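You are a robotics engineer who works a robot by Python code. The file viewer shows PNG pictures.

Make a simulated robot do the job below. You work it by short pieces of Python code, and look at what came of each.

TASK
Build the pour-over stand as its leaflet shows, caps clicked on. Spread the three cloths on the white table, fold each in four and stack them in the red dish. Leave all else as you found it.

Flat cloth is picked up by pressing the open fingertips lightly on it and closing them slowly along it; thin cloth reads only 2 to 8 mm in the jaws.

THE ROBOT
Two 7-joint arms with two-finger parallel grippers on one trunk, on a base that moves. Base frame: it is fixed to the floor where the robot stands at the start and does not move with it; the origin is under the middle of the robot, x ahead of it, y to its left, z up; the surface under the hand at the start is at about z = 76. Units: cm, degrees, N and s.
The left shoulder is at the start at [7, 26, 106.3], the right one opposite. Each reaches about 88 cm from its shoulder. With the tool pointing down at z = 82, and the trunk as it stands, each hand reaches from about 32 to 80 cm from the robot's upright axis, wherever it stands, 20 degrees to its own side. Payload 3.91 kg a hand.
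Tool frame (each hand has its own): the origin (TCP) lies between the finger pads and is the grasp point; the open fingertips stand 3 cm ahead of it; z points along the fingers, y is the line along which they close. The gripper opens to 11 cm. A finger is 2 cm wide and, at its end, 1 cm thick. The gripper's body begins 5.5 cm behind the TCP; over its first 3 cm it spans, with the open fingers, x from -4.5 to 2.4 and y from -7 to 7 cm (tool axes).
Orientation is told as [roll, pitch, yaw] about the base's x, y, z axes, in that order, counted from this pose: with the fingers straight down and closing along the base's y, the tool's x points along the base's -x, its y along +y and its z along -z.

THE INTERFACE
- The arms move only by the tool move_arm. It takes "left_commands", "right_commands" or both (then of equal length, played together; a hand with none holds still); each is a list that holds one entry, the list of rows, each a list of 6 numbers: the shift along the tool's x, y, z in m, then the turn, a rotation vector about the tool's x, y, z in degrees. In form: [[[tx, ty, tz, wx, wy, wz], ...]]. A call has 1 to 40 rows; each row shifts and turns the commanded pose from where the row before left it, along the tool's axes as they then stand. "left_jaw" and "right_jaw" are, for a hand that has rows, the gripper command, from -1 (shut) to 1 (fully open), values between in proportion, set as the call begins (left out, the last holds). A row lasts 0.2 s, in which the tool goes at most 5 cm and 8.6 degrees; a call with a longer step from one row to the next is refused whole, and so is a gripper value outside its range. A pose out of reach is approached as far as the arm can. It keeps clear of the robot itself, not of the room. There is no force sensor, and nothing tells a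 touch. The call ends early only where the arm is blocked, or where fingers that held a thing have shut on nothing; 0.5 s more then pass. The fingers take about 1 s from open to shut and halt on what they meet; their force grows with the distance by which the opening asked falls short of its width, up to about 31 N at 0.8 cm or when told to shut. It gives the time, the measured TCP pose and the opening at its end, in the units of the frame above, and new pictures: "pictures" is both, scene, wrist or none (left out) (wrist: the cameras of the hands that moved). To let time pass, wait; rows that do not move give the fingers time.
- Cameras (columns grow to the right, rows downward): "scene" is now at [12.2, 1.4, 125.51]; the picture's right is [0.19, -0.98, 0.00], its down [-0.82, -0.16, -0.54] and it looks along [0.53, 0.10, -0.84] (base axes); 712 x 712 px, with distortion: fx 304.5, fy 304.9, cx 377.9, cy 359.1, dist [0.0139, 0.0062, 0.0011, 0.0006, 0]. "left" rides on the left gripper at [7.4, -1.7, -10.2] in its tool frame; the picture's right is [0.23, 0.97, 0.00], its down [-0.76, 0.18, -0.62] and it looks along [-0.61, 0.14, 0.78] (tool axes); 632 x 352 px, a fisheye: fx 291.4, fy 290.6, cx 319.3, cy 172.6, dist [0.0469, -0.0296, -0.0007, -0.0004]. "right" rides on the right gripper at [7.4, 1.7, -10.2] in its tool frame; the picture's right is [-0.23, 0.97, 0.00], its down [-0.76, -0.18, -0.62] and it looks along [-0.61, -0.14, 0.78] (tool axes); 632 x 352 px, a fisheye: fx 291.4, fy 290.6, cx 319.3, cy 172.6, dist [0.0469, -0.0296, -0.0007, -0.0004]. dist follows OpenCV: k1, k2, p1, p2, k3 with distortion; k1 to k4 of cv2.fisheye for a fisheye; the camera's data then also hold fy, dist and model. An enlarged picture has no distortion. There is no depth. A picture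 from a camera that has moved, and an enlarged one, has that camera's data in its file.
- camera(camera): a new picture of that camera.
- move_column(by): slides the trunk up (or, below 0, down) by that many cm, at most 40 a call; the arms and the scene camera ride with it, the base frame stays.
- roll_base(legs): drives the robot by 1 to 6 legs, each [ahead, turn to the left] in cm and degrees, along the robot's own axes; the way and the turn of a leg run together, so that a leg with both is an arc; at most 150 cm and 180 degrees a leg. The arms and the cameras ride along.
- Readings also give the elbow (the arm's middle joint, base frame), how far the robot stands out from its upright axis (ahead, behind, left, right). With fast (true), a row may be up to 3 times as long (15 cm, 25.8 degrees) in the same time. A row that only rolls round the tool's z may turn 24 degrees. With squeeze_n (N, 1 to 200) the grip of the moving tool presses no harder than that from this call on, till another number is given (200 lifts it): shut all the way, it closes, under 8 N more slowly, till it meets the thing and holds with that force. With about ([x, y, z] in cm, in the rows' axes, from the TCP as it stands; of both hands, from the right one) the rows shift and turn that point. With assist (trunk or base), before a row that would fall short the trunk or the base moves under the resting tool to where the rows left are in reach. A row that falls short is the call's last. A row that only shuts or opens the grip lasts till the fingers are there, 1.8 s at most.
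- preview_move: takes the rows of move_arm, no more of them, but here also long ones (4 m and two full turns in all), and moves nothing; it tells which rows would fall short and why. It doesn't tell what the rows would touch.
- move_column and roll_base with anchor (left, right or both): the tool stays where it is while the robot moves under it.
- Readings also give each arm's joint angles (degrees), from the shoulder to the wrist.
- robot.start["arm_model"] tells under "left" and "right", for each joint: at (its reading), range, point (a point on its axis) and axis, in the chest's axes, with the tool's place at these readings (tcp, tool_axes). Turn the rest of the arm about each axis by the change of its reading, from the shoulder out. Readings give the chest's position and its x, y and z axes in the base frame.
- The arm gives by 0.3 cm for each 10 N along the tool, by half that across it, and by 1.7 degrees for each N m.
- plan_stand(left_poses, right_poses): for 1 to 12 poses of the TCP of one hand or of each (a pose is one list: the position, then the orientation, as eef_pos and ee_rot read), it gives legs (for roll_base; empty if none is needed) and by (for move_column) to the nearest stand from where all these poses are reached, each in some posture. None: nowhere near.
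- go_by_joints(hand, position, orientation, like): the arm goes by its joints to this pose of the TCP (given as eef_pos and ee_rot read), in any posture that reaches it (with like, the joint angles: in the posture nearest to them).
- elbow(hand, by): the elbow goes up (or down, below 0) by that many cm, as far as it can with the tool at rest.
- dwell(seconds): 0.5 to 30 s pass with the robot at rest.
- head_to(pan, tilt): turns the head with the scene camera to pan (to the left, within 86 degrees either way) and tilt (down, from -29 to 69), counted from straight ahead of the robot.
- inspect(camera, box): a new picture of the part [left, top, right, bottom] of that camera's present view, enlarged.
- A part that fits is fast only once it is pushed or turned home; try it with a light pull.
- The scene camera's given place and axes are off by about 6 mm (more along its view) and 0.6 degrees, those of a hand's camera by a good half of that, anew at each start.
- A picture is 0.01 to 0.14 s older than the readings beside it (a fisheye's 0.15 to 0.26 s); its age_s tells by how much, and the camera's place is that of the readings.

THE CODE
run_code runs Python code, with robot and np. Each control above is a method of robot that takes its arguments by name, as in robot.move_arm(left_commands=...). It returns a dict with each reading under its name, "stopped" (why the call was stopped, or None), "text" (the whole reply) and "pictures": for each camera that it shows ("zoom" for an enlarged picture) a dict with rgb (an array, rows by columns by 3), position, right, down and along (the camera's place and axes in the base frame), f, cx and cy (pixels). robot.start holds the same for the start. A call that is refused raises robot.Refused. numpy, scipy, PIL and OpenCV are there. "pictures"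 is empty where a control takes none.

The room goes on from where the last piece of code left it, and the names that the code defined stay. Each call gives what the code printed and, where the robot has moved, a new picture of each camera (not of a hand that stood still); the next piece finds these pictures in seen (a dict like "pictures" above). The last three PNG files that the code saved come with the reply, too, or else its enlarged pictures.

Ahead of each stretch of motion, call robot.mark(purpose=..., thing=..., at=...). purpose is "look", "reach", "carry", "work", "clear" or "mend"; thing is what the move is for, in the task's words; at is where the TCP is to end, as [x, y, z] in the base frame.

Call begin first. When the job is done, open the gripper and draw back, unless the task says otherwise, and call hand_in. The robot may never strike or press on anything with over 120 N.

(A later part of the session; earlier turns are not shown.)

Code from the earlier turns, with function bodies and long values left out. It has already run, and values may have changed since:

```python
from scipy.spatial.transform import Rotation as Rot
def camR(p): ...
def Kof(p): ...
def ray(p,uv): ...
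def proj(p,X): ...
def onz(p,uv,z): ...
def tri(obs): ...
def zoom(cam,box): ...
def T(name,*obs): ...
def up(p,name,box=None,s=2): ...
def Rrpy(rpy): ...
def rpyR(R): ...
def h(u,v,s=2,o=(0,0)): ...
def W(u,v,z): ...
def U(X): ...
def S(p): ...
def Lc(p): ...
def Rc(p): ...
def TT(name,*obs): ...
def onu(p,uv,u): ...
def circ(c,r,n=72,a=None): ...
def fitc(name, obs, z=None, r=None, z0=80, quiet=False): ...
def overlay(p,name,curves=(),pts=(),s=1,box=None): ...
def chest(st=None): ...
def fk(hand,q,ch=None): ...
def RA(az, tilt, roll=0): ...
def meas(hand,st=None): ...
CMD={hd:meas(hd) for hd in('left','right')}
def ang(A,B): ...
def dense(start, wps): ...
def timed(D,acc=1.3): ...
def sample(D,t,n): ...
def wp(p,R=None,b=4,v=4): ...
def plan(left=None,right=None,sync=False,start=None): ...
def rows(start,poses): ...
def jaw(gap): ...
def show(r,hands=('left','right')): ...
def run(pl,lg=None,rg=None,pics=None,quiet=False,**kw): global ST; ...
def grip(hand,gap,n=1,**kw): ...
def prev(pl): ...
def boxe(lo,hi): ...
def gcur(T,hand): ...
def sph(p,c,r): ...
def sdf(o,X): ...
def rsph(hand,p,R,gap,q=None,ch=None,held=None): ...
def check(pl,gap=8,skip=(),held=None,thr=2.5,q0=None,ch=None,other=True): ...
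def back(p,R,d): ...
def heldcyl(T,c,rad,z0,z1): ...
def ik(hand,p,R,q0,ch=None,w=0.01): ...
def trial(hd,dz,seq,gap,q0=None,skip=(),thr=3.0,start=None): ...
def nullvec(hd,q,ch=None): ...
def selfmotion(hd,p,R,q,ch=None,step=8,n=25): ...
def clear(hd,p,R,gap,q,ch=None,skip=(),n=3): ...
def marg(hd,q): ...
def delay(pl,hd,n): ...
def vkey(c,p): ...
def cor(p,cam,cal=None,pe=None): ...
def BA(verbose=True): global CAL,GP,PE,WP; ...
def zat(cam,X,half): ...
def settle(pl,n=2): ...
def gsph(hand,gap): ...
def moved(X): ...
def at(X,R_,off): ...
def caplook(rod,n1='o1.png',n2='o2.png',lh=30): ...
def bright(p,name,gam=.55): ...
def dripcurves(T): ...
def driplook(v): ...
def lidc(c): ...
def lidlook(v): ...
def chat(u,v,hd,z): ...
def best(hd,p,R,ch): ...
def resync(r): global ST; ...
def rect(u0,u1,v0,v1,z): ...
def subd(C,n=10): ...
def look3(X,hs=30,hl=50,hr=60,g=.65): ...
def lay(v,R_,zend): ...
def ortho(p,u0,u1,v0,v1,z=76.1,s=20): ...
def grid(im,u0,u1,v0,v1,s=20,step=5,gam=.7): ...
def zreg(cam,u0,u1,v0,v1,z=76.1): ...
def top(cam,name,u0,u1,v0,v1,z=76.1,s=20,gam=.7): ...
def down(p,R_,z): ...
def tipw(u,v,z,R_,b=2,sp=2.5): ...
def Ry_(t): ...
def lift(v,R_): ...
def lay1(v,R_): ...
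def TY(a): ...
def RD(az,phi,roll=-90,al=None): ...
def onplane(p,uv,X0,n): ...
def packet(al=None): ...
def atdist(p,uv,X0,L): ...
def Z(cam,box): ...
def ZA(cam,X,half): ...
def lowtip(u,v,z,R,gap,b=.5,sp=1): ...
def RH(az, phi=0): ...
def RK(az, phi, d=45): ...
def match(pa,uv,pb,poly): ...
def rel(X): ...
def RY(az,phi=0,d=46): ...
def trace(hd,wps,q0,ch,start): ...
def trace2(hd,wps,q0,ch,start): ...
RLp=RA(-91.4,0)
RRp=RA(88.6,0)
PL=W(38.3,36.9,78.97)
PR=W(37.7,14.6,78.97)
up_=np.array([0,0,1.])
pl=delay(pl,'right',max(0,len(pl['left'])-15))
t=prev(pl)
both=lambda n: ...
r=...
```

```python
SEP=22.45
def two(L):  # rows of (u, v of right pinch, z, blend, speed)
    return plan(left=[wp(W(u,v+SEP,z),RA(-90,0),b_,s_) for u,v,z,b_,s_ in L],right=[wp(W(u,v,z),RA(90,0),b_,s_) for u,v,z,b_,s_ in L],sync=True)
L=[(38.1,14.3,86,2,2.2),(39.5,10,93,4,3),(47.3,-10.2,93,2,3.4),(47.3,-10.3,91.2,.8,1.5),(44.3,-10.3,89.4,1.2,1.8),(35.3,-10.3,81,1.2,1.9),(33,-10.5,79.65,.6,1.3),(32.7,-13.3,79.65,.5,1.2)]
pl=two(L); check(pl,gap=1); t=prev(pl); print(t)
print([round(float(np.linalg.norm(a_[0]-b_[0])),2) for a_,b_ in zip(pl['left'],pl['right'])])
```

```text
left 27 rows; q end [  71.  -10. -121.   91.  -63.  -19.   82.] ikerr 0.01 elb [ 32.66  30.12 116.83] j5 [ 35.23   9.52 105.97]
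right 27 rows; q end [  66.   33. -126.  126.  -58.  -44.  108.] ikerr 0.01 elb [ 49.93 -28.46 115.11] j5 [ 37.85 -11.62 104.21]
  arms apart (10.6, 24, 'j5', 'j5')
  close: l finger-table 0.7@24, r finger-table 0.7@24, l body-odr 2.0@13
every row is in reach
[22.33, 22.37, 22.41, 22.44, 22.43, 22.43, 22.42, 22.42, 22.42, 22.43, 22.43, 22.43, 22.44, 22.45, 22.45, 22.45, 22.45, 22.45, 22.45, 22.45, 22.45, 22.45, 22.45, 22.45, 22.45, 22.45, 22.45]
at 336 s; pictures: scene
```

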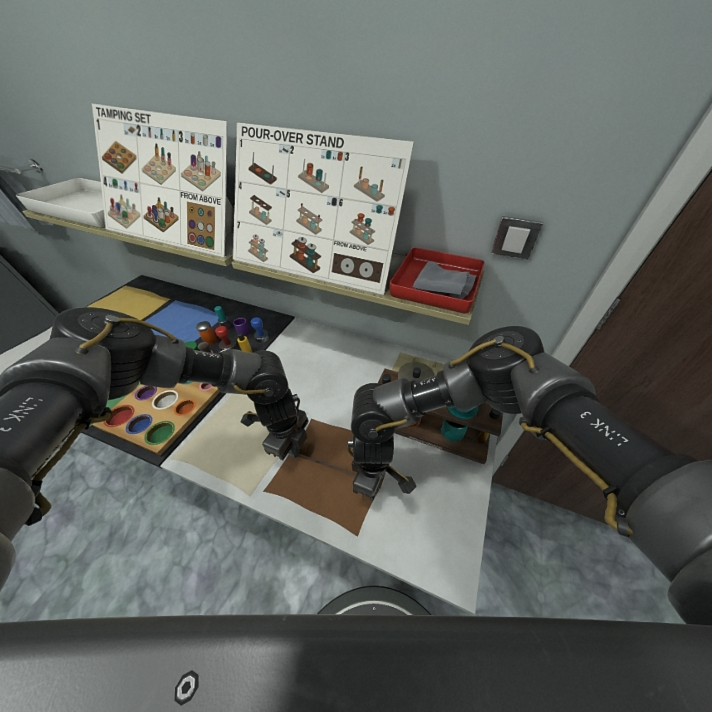

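```python
L1=[(38.1,14.3,86,2,2.2),(39.5,10,93,4,3),(46.7,-10.25,92.4,2,3.4)]
pl=two(L1); check(pl,gap=1); t=prev(pl); print(t)
if t.startswith('every'):
    robot.mark(purpose='work',thing='brown cloth',at=list(map(float,W(32.7,-13.3,79.65))))
    r=run(settle(pl,2),lg=0,rg=0,squeeze_n=20)
    zs=ZA('scene',W(46,1,84),70); bright(zs,'z0.png',.6)
    zl=Z('left',[240,0,400,160]); bright(zl,'z1.png',.6)
    zr=Z('right',[230,0,390,160]); bright(zr,'z2.png',.5)
```

```text
left 14 rows; q end [  88.  -11. -112.   77.  -68.    3.   68.] ikerr 0.01 elb [ 34.98  30.67 127.67] j5 [ 46.36  12.06 119.14]
right 14 rows; q end [  90.   38. -118.  123.  -66.  -15.  102.] ikerr 0.01 elb [ 52.63 -30.67 128.76] j5 [ 48.65  -9.82 118.9 ]
  arms apart (11.2, 9, 'j5', 'j5')
  close: r finger-table 1.1@0, l finger-table 1.1@0
every row is in reach
t 339.6 stopped: None
left uvz [46.71 12.21 92.49] err [0.01 0.01 0.09] 0.1deg gap 0.21 q [87.6, -10.4, -111.9, 77.3, -68.5, 2.2, 67.8] elb [ 35.02  30.81 127.6 ]
right uvz [ 46.66 -10.23  92.47] err [-0.04  0.02  0.07] 0.1deg gap 0.21 q [90.3, 38.1, -118.5, 123.5, -65.7, -15.0, 102.8] elb [ 52.66 -30.52 129.  ]
at 340 s; pictures: scene, right, left, z0.png, z1.png, z2.png
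```

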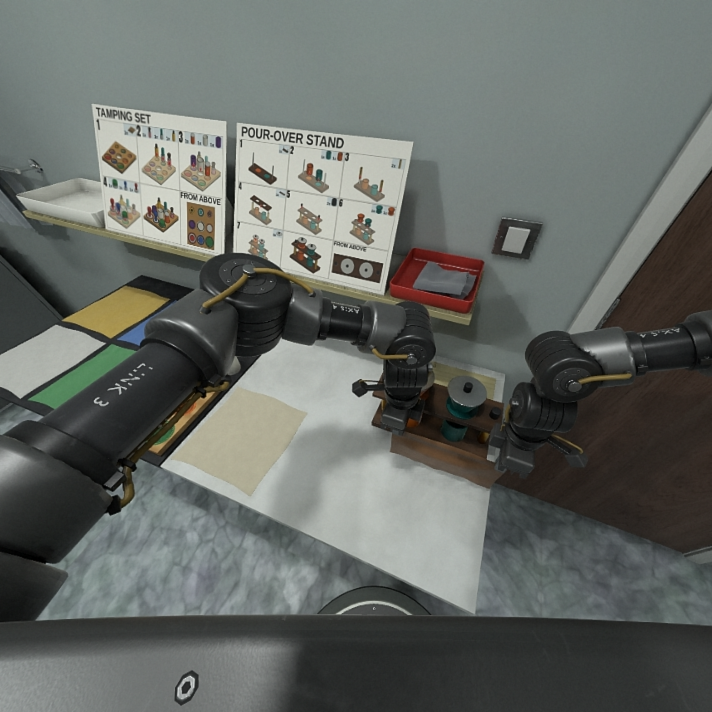

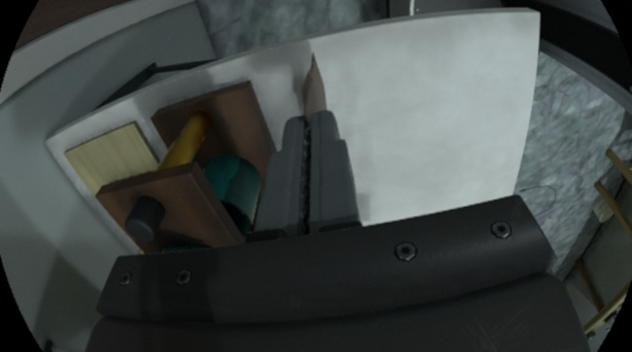

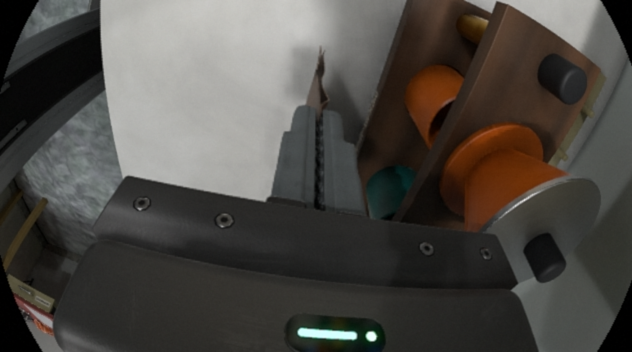

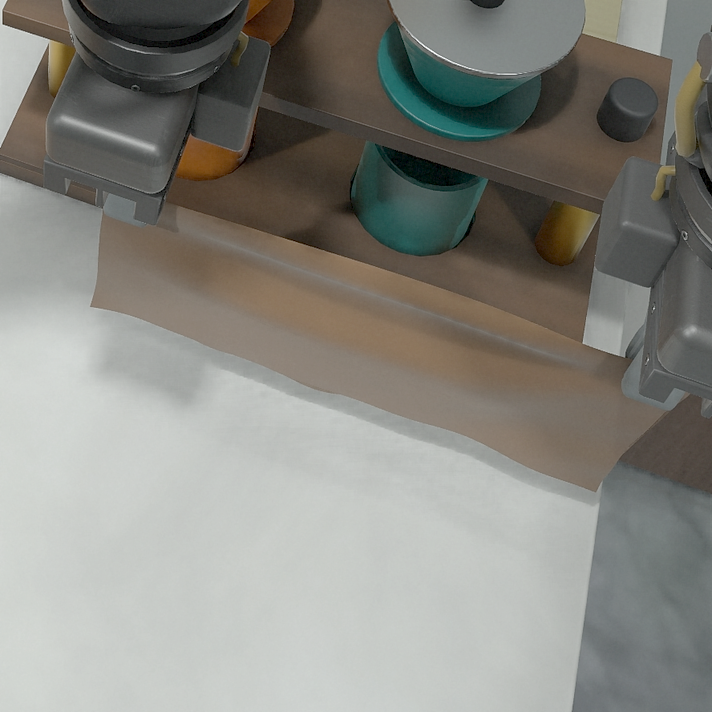

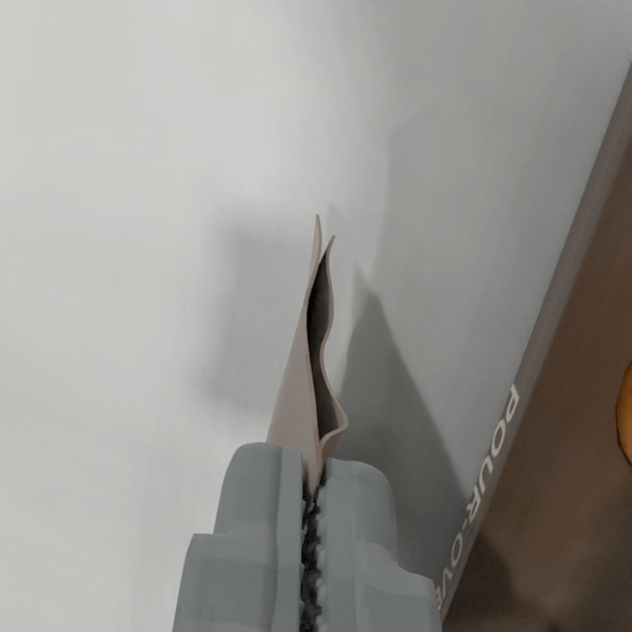

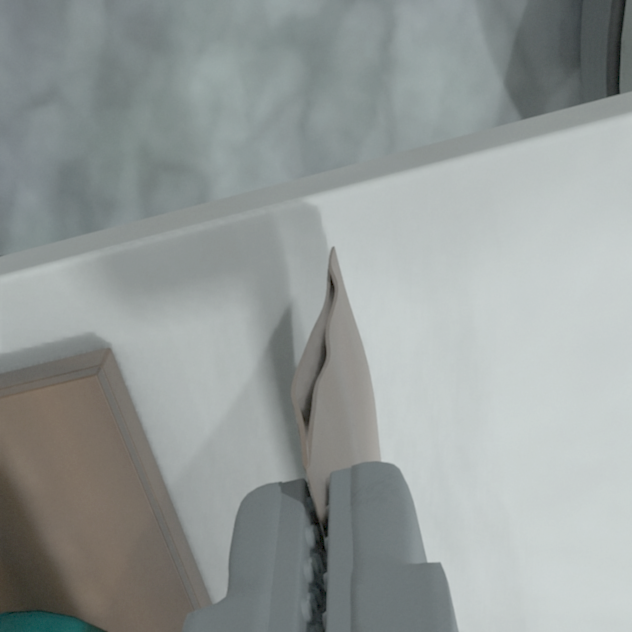

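```python
L2=[(46.6,-10.3,90.8,.8,1.5),(43.8,-10.3,89.2,1.2,1.8),(35.3,-10.3,81,1.2,1.9),(33.1,-10.5,79.65,.6,1.3),(32.9,-13.4,79.65,.5,1.2)]
pl=two(L2); check(pl,gap=1); t=prev(pl); print(t)
if t.startswith('every'):
    r=run(settle(pl,1))
    top('scene','t0.png',26,50,-19,15,s=30)
    zl=Z('left',[140,0,520,245]); bright(zl,'z1.png',.6)
    zr=Z('right',[100,0,480,245]); bright(zr,'z2.png',.5)
```

```text
left 14 rows; q end [  71.  -10. -120.   91.  -64.  -19.   81.] ikerr 0.00 elb [ 32.67  30.07 116.71] j5 [ 35.43   9.45 105.97]
right 14 rows; q end [  66.   33. -127.  126.  -57.  -44.  107.] ikerr 0.00 elb [ 50.05 -28.53 115.35] j5 [ 38.06 -11.78 104.22]
  arms apart (10.6, 10, 'j5', 'j5')
  close: l finger-table 0.7@11, r finger-table 0.7@11, l body-odr 2.5@0
every row is in reach
t 343.1 stopped: None
left uvz [32.95  9.09 79.75] err [0.05 0.04 0.1 ] 0.1deg gap 0.21 q [71.3, -10.5, -120.4, 91.3, -63.5, -19.1, 81.5] elb [ 32.76  30.   116.9 ]
right uvz [ 32.87 -13.34  79.68] err [-0.03  0.06  0.03] 0.1deg gap 0.21 q [66.1, 32.9, -125.8, 126.3, -58.6, -44.2, 107.9] elb [ 49.98 -28.63 115.1 ]
at 343 s; pictures: scene, right, left, t0.png, z1.png, z2.png
```

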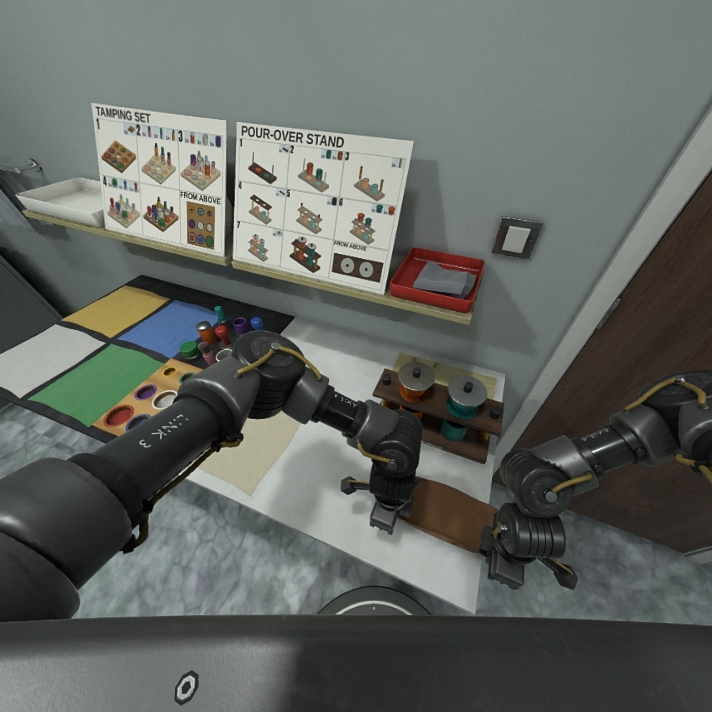

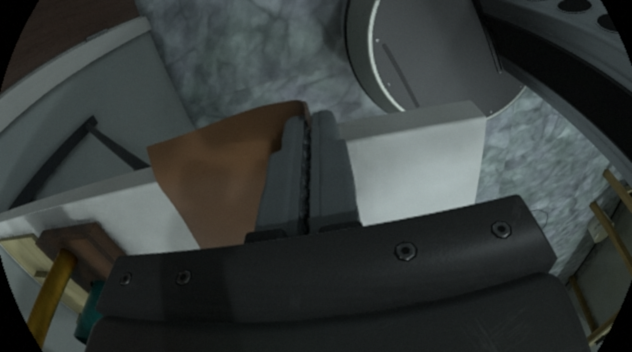

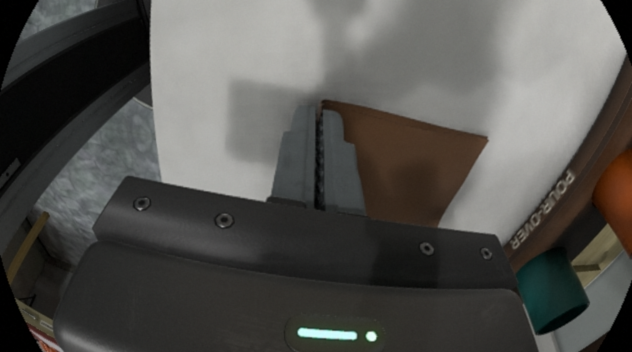

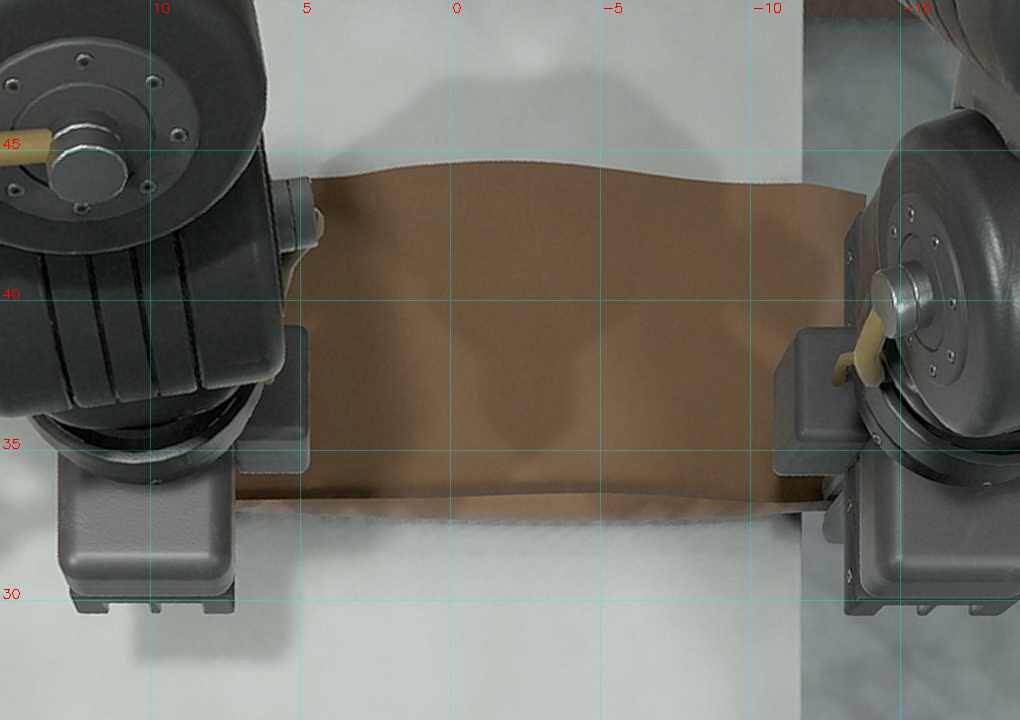

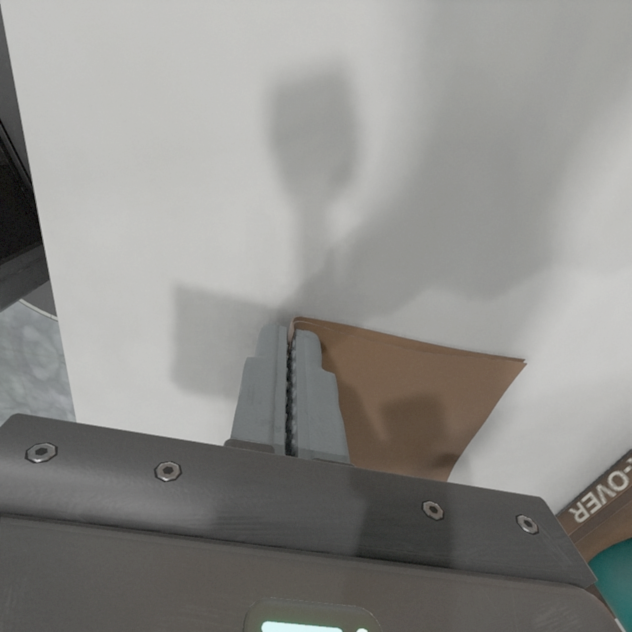

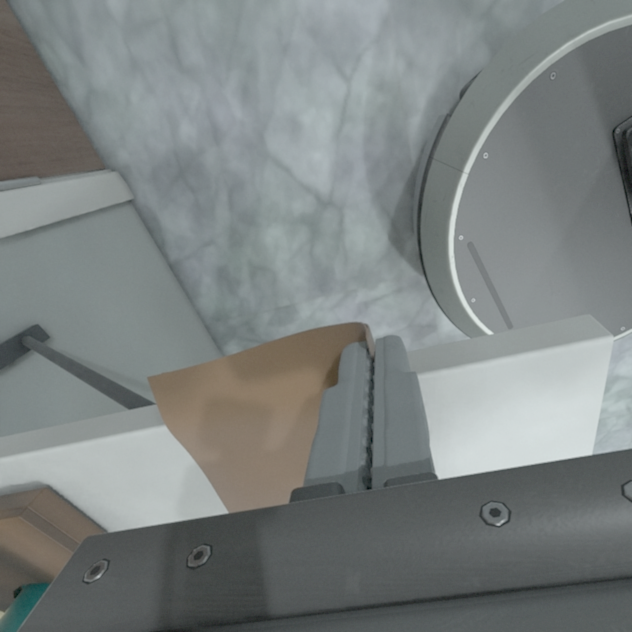

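```python
RG=RY(0,-82,45)
L3=[(32.4,-13.4,79.5,.3,.7),(30.2,-13.4,79.5,.6,1.3),(30,-13.4,82,1,2)]
pl1=two(L3); st={k:x[-1] for k,x in pl1.items()}
g=W(38.4,-12.95,76.1)
pl2=plan(left=[wp(W(33,22,92),RA(-85,0),2,4)],
         right=[tipw(33,-19,79.5,RA(88,35,-25),3,4),tipw(33.5,-19,76.5,RA(62,72,-75),2,4),wp(g-7.5*RG[:,2],RG,1,3)],start=st)
pl={k:pl1[k]+pl2[k] for k in pl1}
check(pl1,gap=3); check(pl,gap={'left':3,'right':6}); t=prev(pl); print(t)
```

```text
left 5 rows; q end [  73.  -10. -119.  100.  -67.  -21.   90.] ikerr 0.01 elb [ 33.05  30.46 117.75] j5 [ 32.82   9.07 108.22]
right 5 rows; q end [  67.   28. -128.  133.  -65.  -48.  123.] ikerr 0.01 elb [ 50.45 -25.34 115.1 ] j5 [ 34.84 -10.32 106.23]
  arms apart (9.0, 4, 'j5', 'j5')
  close: l finger-table 0.5@1, r finger-table 1.1@1
left 25 rows; q end [  87.   10. -113.  117.  -69.  -13.   89.] ikerr 0.01 elb [ 31.25  43.67 127.19] j5 [ 34.71  22.18 118.56]
right 25 rows; q end [  -3.   43. -100.   81.   83.   15.  -48.] ikerr 0.01 elb [ 22.23 -44.61 100.51] j5 [ 13.41 -35.6   80.79]
  arms apart (9.0, 4, 'j5', 'j5')
  close: l finger-table 0.5@1, r finger-table 1.1@1
every row is in reach
at 343 s; pictures: scene
```

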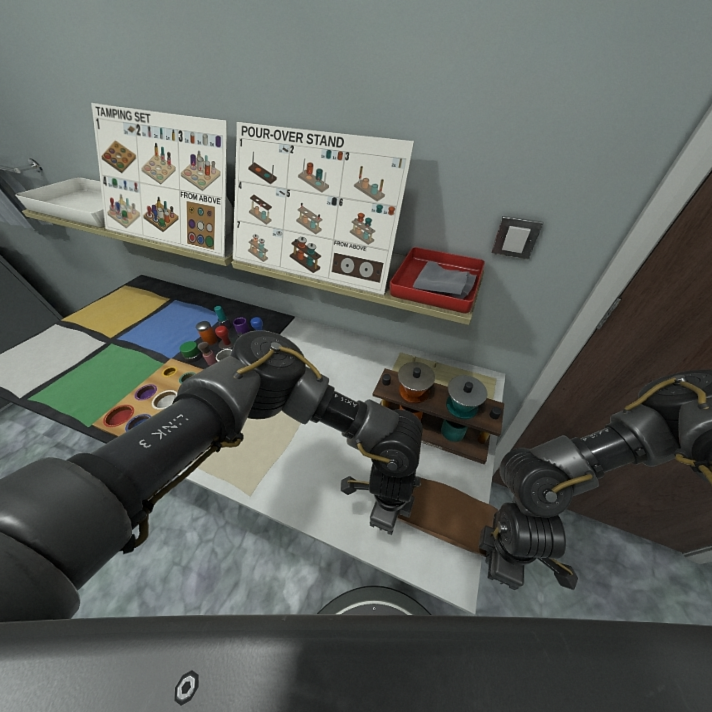

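```python
robot.mark(purpose='clear',thing='brown cloth',at=list(map(float,pl1['right'][-1][0])))
run(pl1,lg=3,rg=3,quiet=True)
robot.mark(purpose='reach',thing='brown cloth',at=list(map(float,g-3*RG[:,2])))
r=run(settle(pl2,1),rg=6)
top('scene','t0.png',26,50,-19,15,s=30)
zr=Z('right',[180,0,480,220]); bright(zr,'z2.png',.5)
zs=ZA('scene',W(37,-13,76),32); bright(zs,'z1.png',.6)
```

```text
t 349.0 stopped: None
left uvz [33.   22.03 92.1 ] err [0.   0.03 0.1 ] 0.2deg gap 3.0 q [87.3, 10.0, -113.1, 116.6, -70.0, -12.9, 89.2] elb [ 31.23  43.66 127.1 ]
right uvz [ 33.08 -18.23  76.89] err [-0.02 -0.03  0.05] 0.2deg gap 6.0 q [-10.1, 43.8, -86.3, 83.5, 73.4, 21.2, -51.1] elb [ 19.65 -45.93 101.1 ]
at 349 s; pictures: scene, right, left, t0.png, z2.png, z1.png
```

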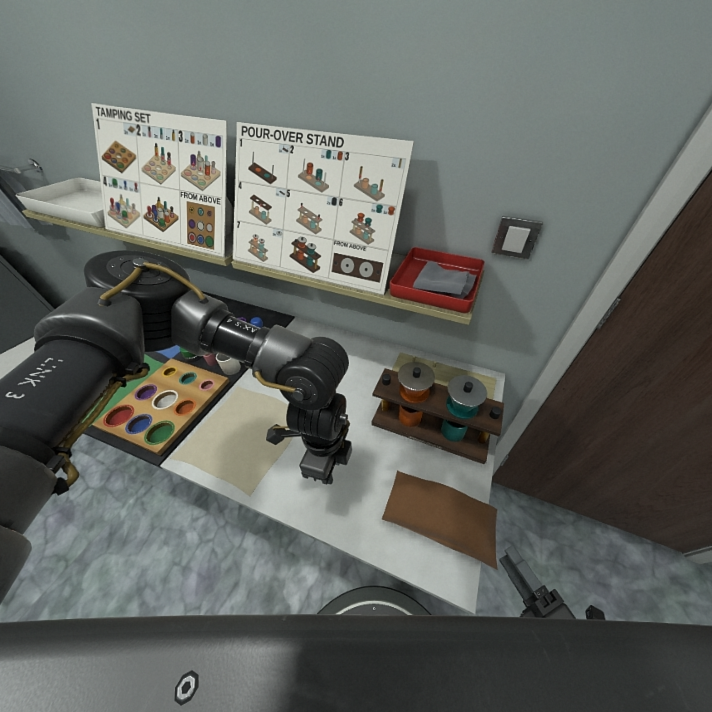

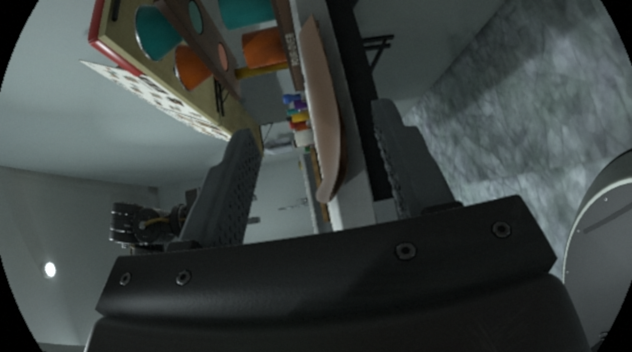

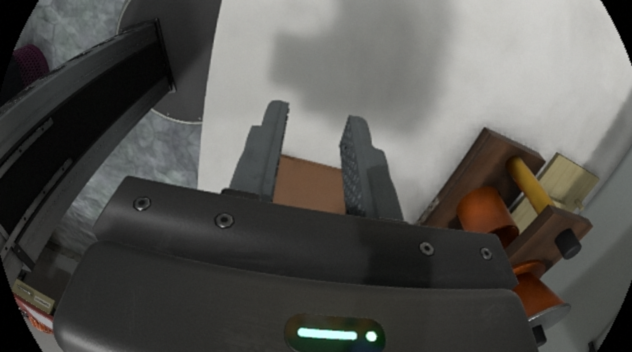

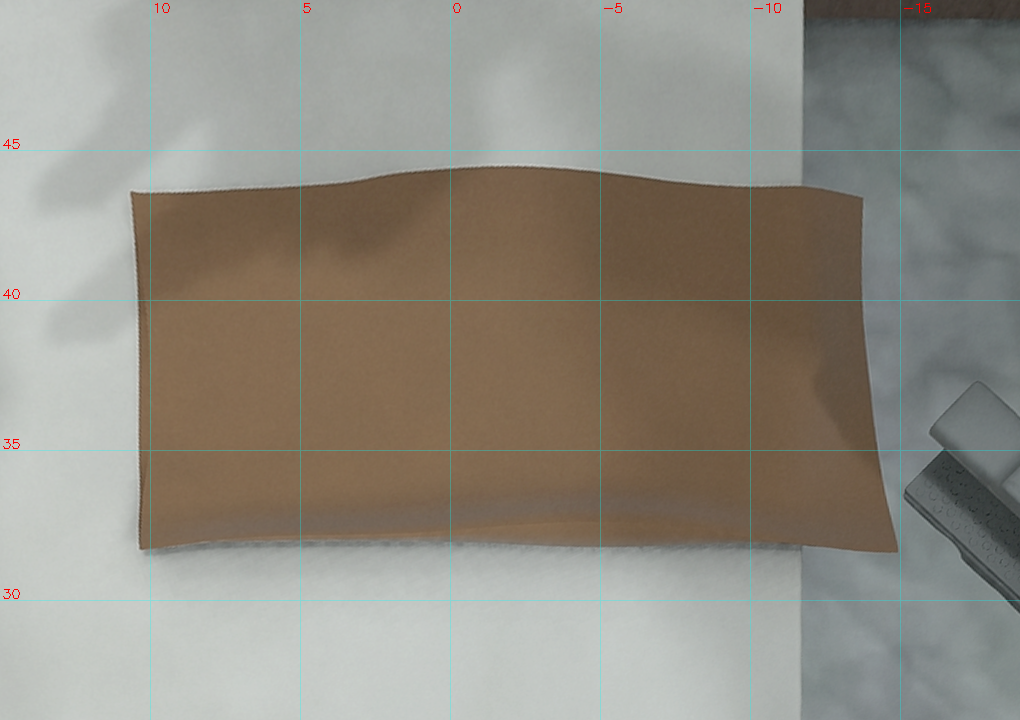

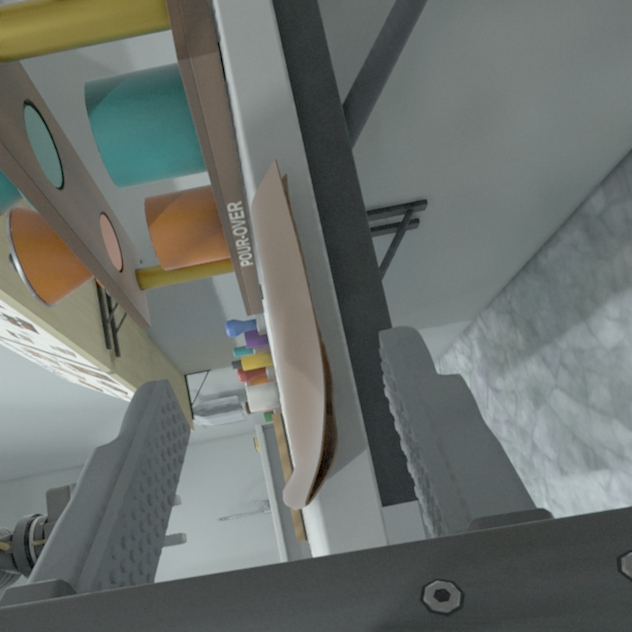

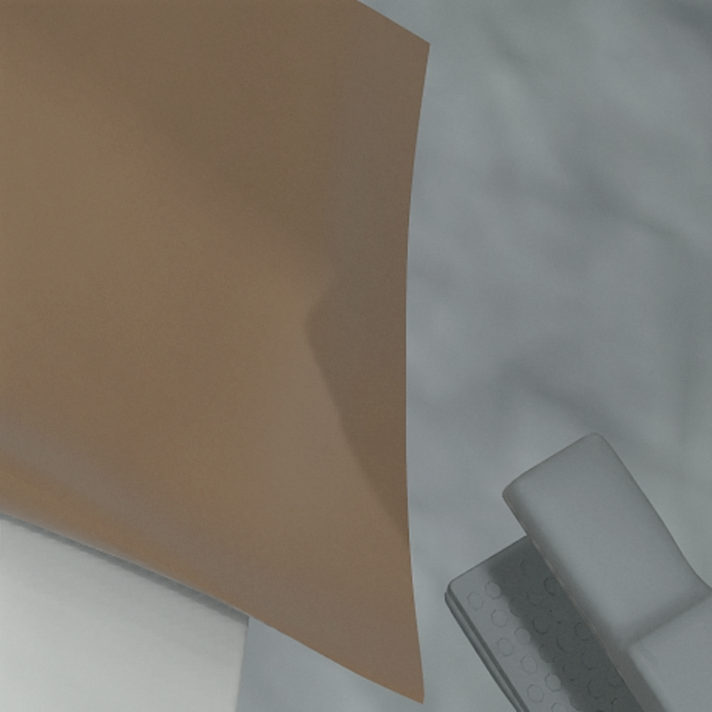

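```python
g=W(38.7,-12.75,76.15)
pl=plan(right=[wp(g-3*RG[:,2],RG,1,1.6)])
Q=check(pl,gap=6); check({'right':pl['right'][-1:]},gap=.3,q0=Q['right']); t=prev(pl); print(t)
if t.startswith('every'):
    run(pl,quiet=True)
    r=grip('right',0,n=1,squeeze_n=15)
    top('scene','t0.png',26,50,-19,15,s=30)
    zr=Z('right',[200,0,440,200]); bright(zr,'z2.png',.5)
```

```text
right 4 rows; q end [ -5.  42. -86.  84.  69.  17. -52.] ikerr 0.01 elb [ 21.65 -44.33 100.12] j5 [ 16.92 -32.11  80.72]
  arms apart (34.5, 3, 'finger', 'finger')
  close: r finger-table 1.1@3
right 1 rows; q end [ -5.  42. -86.  84.  69.  17. -52.] ikerr 0.01 elb [ 21.65 -44.33 100.12] j5 [ 16.92 -32.11  80.72]
  arms apart (35.7, 0, 'finger', 'finger')
  close: r finger-table 0.6@0
every row is in reach
t 352.8 stopped: None
right uvz [ 36.61 -14.84  76.48] err [0.03 0.01 0.03] 0.3deg gap 0.21 q [-7.2, 42.1, -81.8, 84.6, 65.9, 18.9, -53.8] elb [ 20.81 -44.63 100.2 ]
at 353 s; pictures: scene, right, t0.png, z2.png
```

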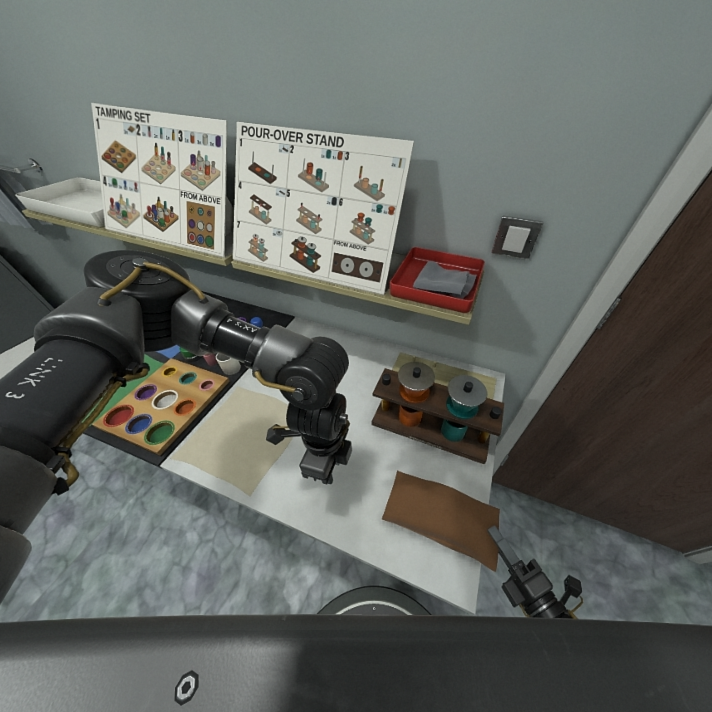

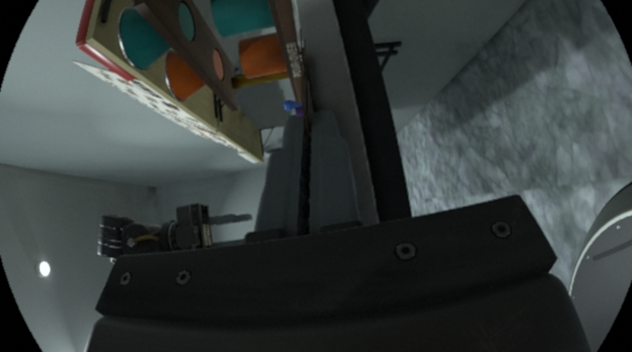

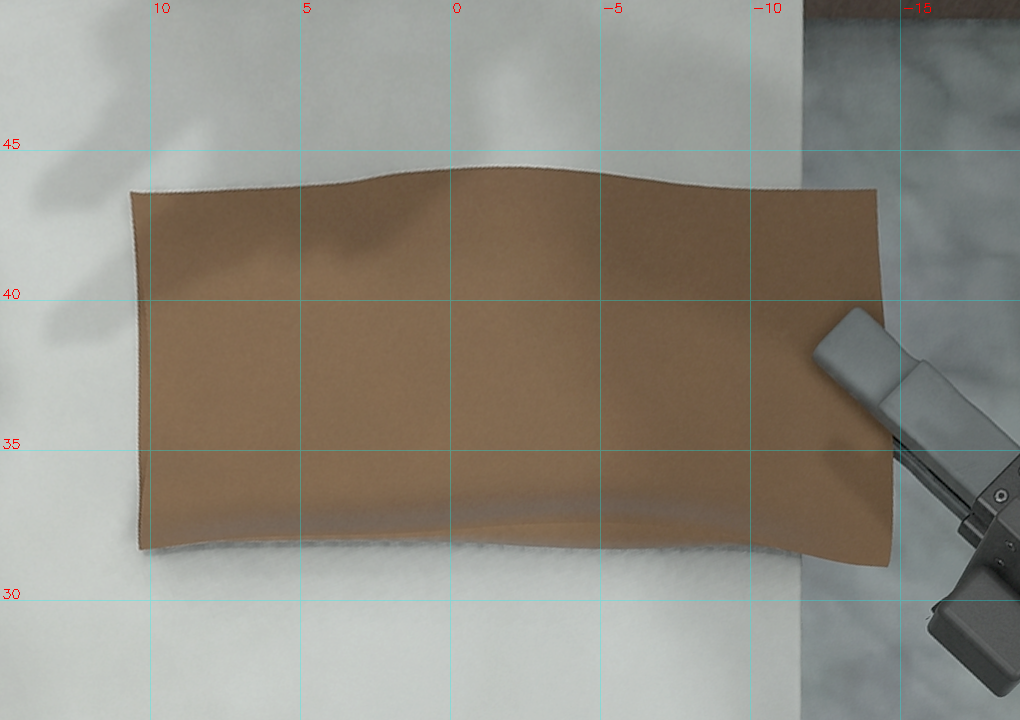

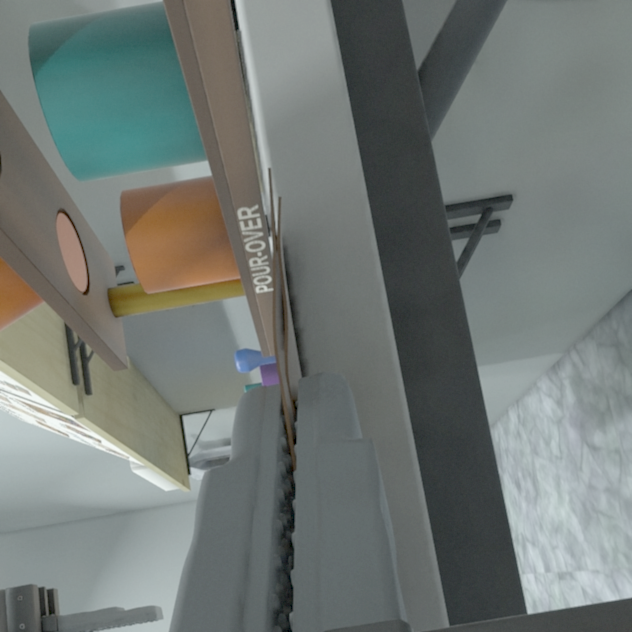

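```python
def liftpath(u0):
    return [tipw(u0+1,-10.5,82.5,RY(12,-58,45),3,3),tipw(u0+3.5,-3,92,RY(45,-22,45),3,3.3),tipw(44,6,103,RY(75,0,45),4,3.6),tipw(48,11,121,RY(72,0,45),6,4.2),tipw(59,10,138,RY(35,0,45),6,4.2),tipw(69,8.5,139,RY(8,0,45),3,3.3),tipw(77.5,8,137.6,RY(0,0,45),2,2.2)]
pl=plan(right=liftpath(38.7)); check(pl,gap=1); t=prev(pl); print(t)
print([np.round(U(p_+3*R_[:,2])).tolist() for p_,R_ in pl['right'][::2]])
```

```text
right 38 rows; q end [ 128.    5. -113.   52.  -79.    1.  -25.] ikerr 0.01 elb [ 44.38 -11.16 152.68] j5 [ 56.37   8.07 158.55]
  arms apart (10.9, 22, 'j5', 'finger')
  close: r finger-table 0.5@0
every row is in reach
[[39.0, -13.0, 77.0], [39.0, -12.0, 79.0], [40.0, -11.0, 81.0], [40.0, -9.0, 84.0], [41.0, -7.0, 86.0], [41.0, -6.0, 88.0], [42.0, -4.0, 91.0], [42.0, -1.0, 94.0], [43.0, 2.0, 98.0], [44.0, 5.0, 102.0], [45.0, 8.0, 109.0], [47.0, 10.0, 116.0], [50.0, 11.0, 124.0], [54.0, 11.0, 131.0], [59.0, 10.0, 137.0], [63.0, 9.0, 138.0], [68.0, 9.0, 139.0], [72.0, 8.0, 138.0], [77.0, 8.0, 138.0]]
at 353 s; pictures: scene
```

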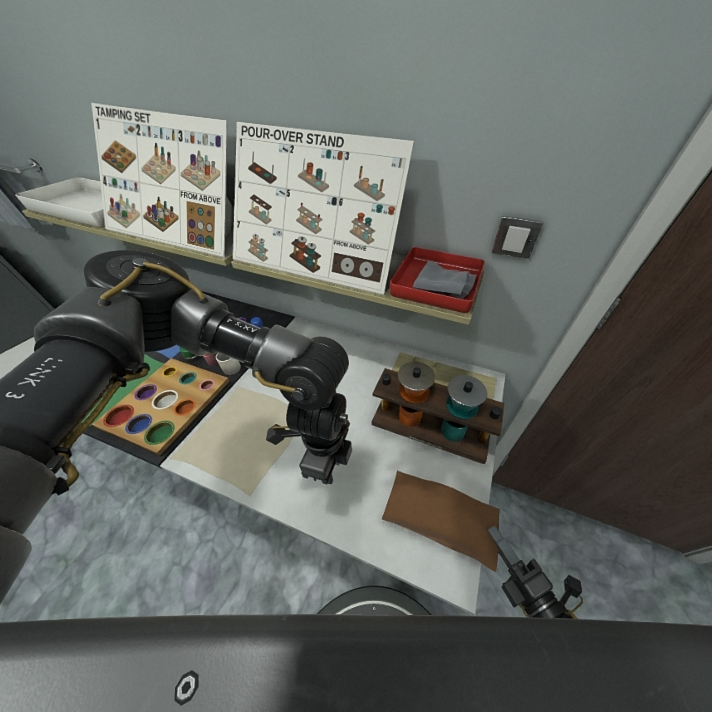

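```python
robot.mark(purpose='carry',thing='brown cloth',at=list(map(float,pl['right'][-1][0])))
r=run(settle(pl,2),rg=0,squeeze_n=20)
zs=ZA('scene',W(77,10,124),75); bright(zs,'z0.png',.6)
zr=Z('right',[180,0,440,245]); bright(zr,'z1.png',.5)
```

```text
t 361.0 stopped: None
right uvz [ 75.31   7.97 139.74] err [-0.07 -0.03  0.02] 0.3deg gap 0.24 q [132.8, 2.9, -126.2, 57.4, -70.8, 10.5, -18.2] elb [ 42.7 -11.  154.5]
at 361 s; pictures: scene, right, z0.png, z1.png
```

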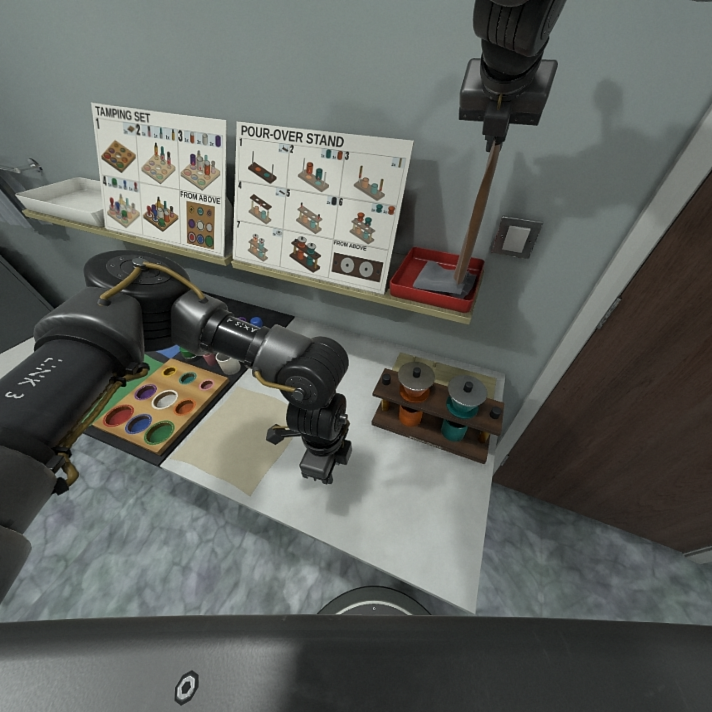

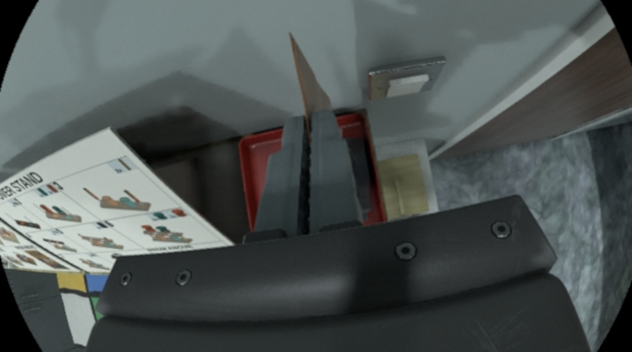

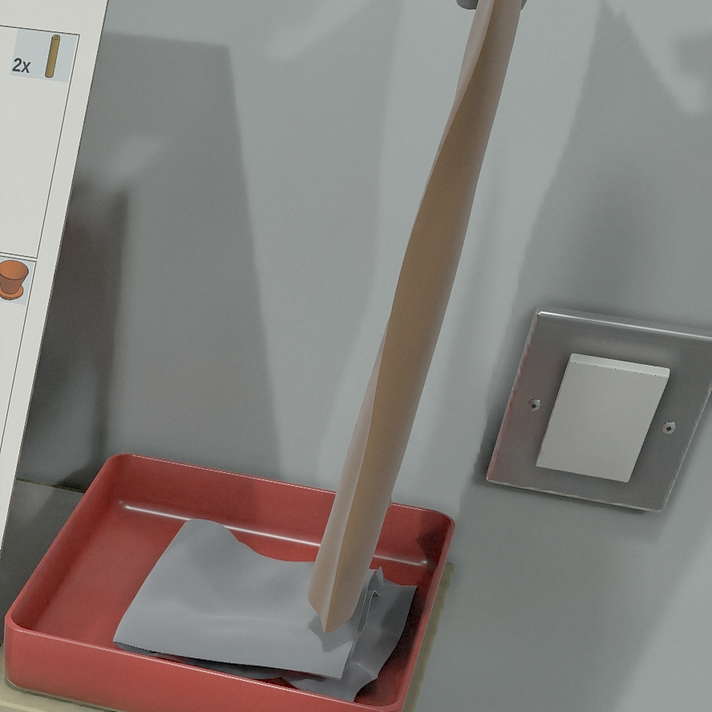

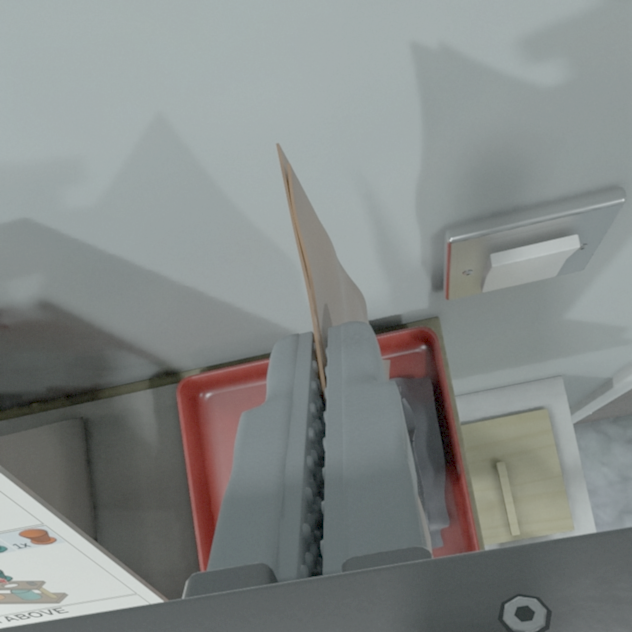

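```python
def zig(u0,v0,zs_,Ls=23.2):
    z0=zs_+Ls
    A=[tipw(u0,v0,z0+.9,RY(0,0,45),.6,1.2),tipw(u0,v0+2.1,z0-1.1,RY(0,0,45),1,1.6),tipw(u0,v0+11.7,z0-11.7,RY(0,0,45),1.2,1.9)]
    B=[tipw(u0,v0+8.7,zs_+9.8,RY(0,-4,45),1.5,1.6),tipw(u0,v0+4.8,zs_+5.9,RY(0,-15,45),1.5,1.7),tipw(u0,v0+2.2,zs_+2.3,RY(0,-34,45),1,1.4)]
    return A,B
A,B=zig(77.5,7.3,111.5)
pl=plan(right=A+B); check(pl,gap=1); t=prev(pl); print(t)
```

```text
right 25 rows; q end [ 110.   27. -121.   93.  -36.  -28.    6.] ikerr 0.01 elb [ 52.17 -23.86 140.65] j5 [ 59.66  -3.02 133.05]
  arms apart (22.5, 11, 'j5', 'j5')
  close: r body-dR 2.0@24, r back-dN 2.2@24, r finger-dR 2.2@24, r back-dR 2.4@24
every row is in reach
at 361 s; pictures: scene
```

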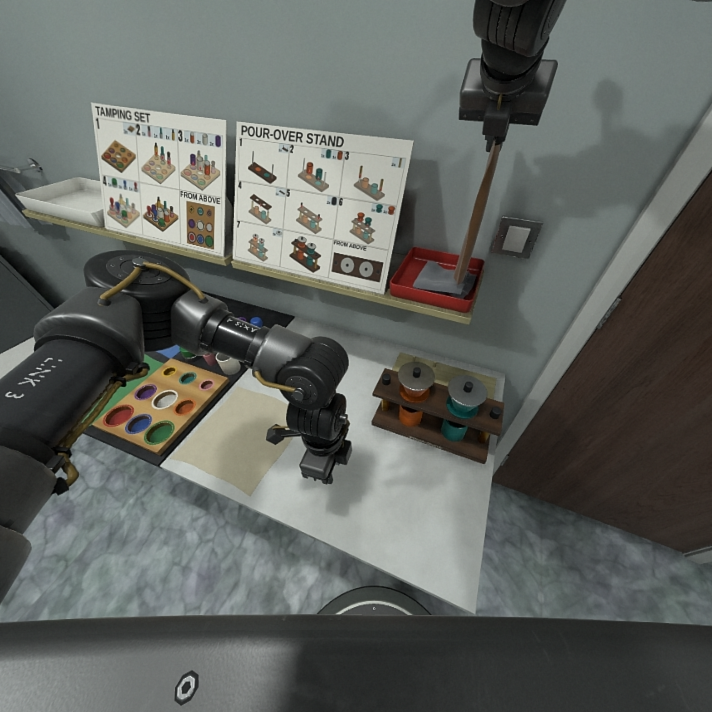

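```python
pl=plan(right=A)
robot.mark(purpose='work',thing='brown cloth',at=list(map(float,B[-1][0])))
r=run(settle(pl,1))
zs=ZA('scene',W(77,13.5,115),55); bright(zs,'z0.png',.6)
top('right','t1.png',67,87,3,23,z=112,s=32)
```

```text
t 364.2 stopped: None
right uvz [ 75.43  19.06 125.14] err [0.05 0.06 0.02] 0.3deg gap 0.24 q [115.9, -10.8, -127.8, 45.1, -66.3, 3.8, -11.4] elb [ 44.11  -1.03 144.5 ]
at 365 s; pictures: scene, right, z0.png, t1.png
```

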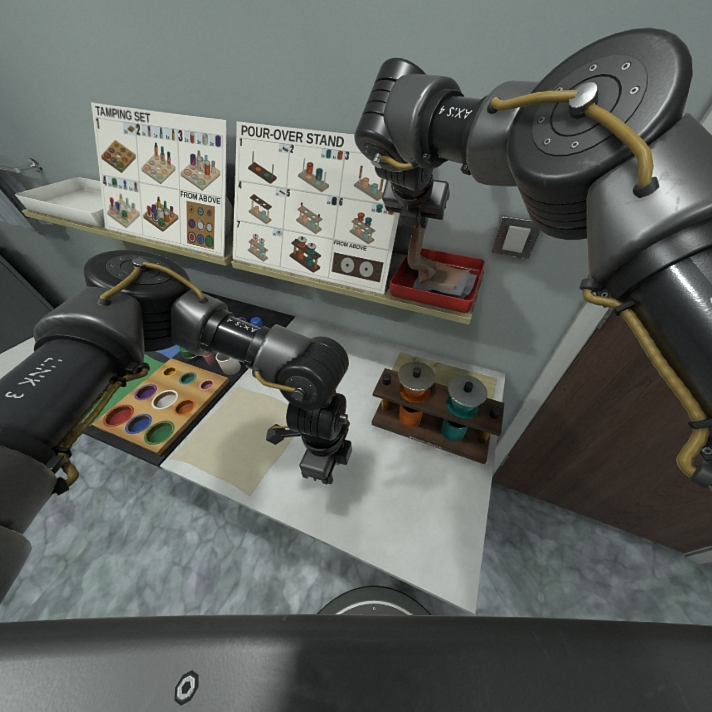

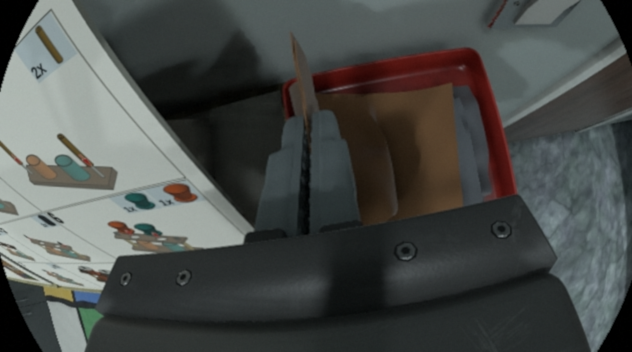

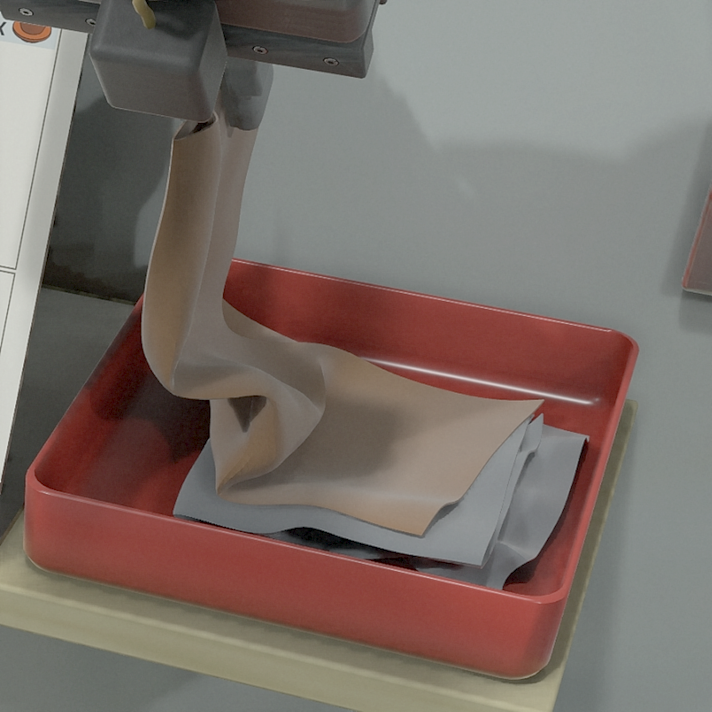

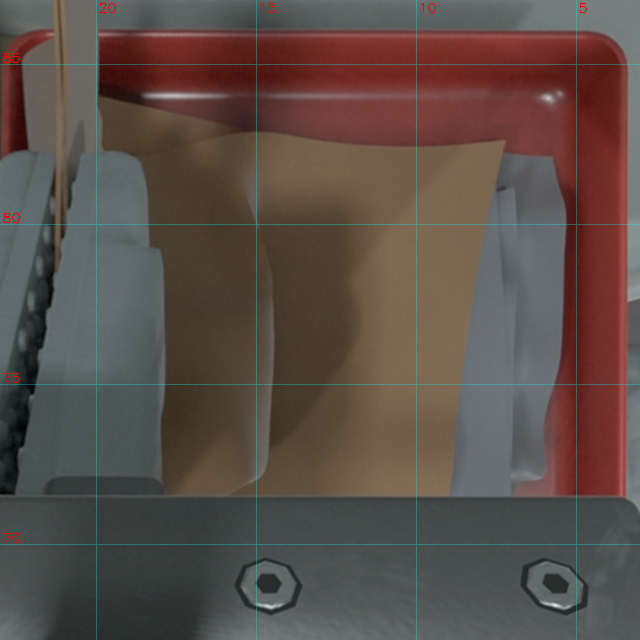

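```python
pl=plan(right=[tipw(77.5,19.3,126.3,RY(0,0,45),1,1.3)])
check(pl,gap=1); t=prev(pl); print(t)
if t.startswith('every'):
    robot.mark(purpose='mend',thing='brown cloth',at=list(map(float,pl['right'][-1][0])))
    r=run(settle(pl,1))
    zs=ZA('scene',W(77,13.5,116),55); bright(zs,'z0.png',.6)
    top('right','t1.png',67,87,3,23,z=112,s=32)
```

```text
right 4 rows; q end [ 118.  -13. -129.   39.  -68.    9.  -15.] ikerr 0.00 elb [ 42.86   0.1  145.23] j5 [ 55.71  19.62 146.46]
  arms apart (22.9, 0, 'j5', 'j5')
  close: 
every row is in reach
t 366.0 stopped: None
right uvz [ 75.42  19.31 128.42] err [ 0.04  0.01 -0.  ] 0.3deg gap 0.24 q [117.6, -12.9, -128.9, 39.1, -67.7, 8.4, -15.3] elb [ 42.95  -0.03 145.2 ]
at 366 s; pictures: scene, right, z0.png, t1.png
```

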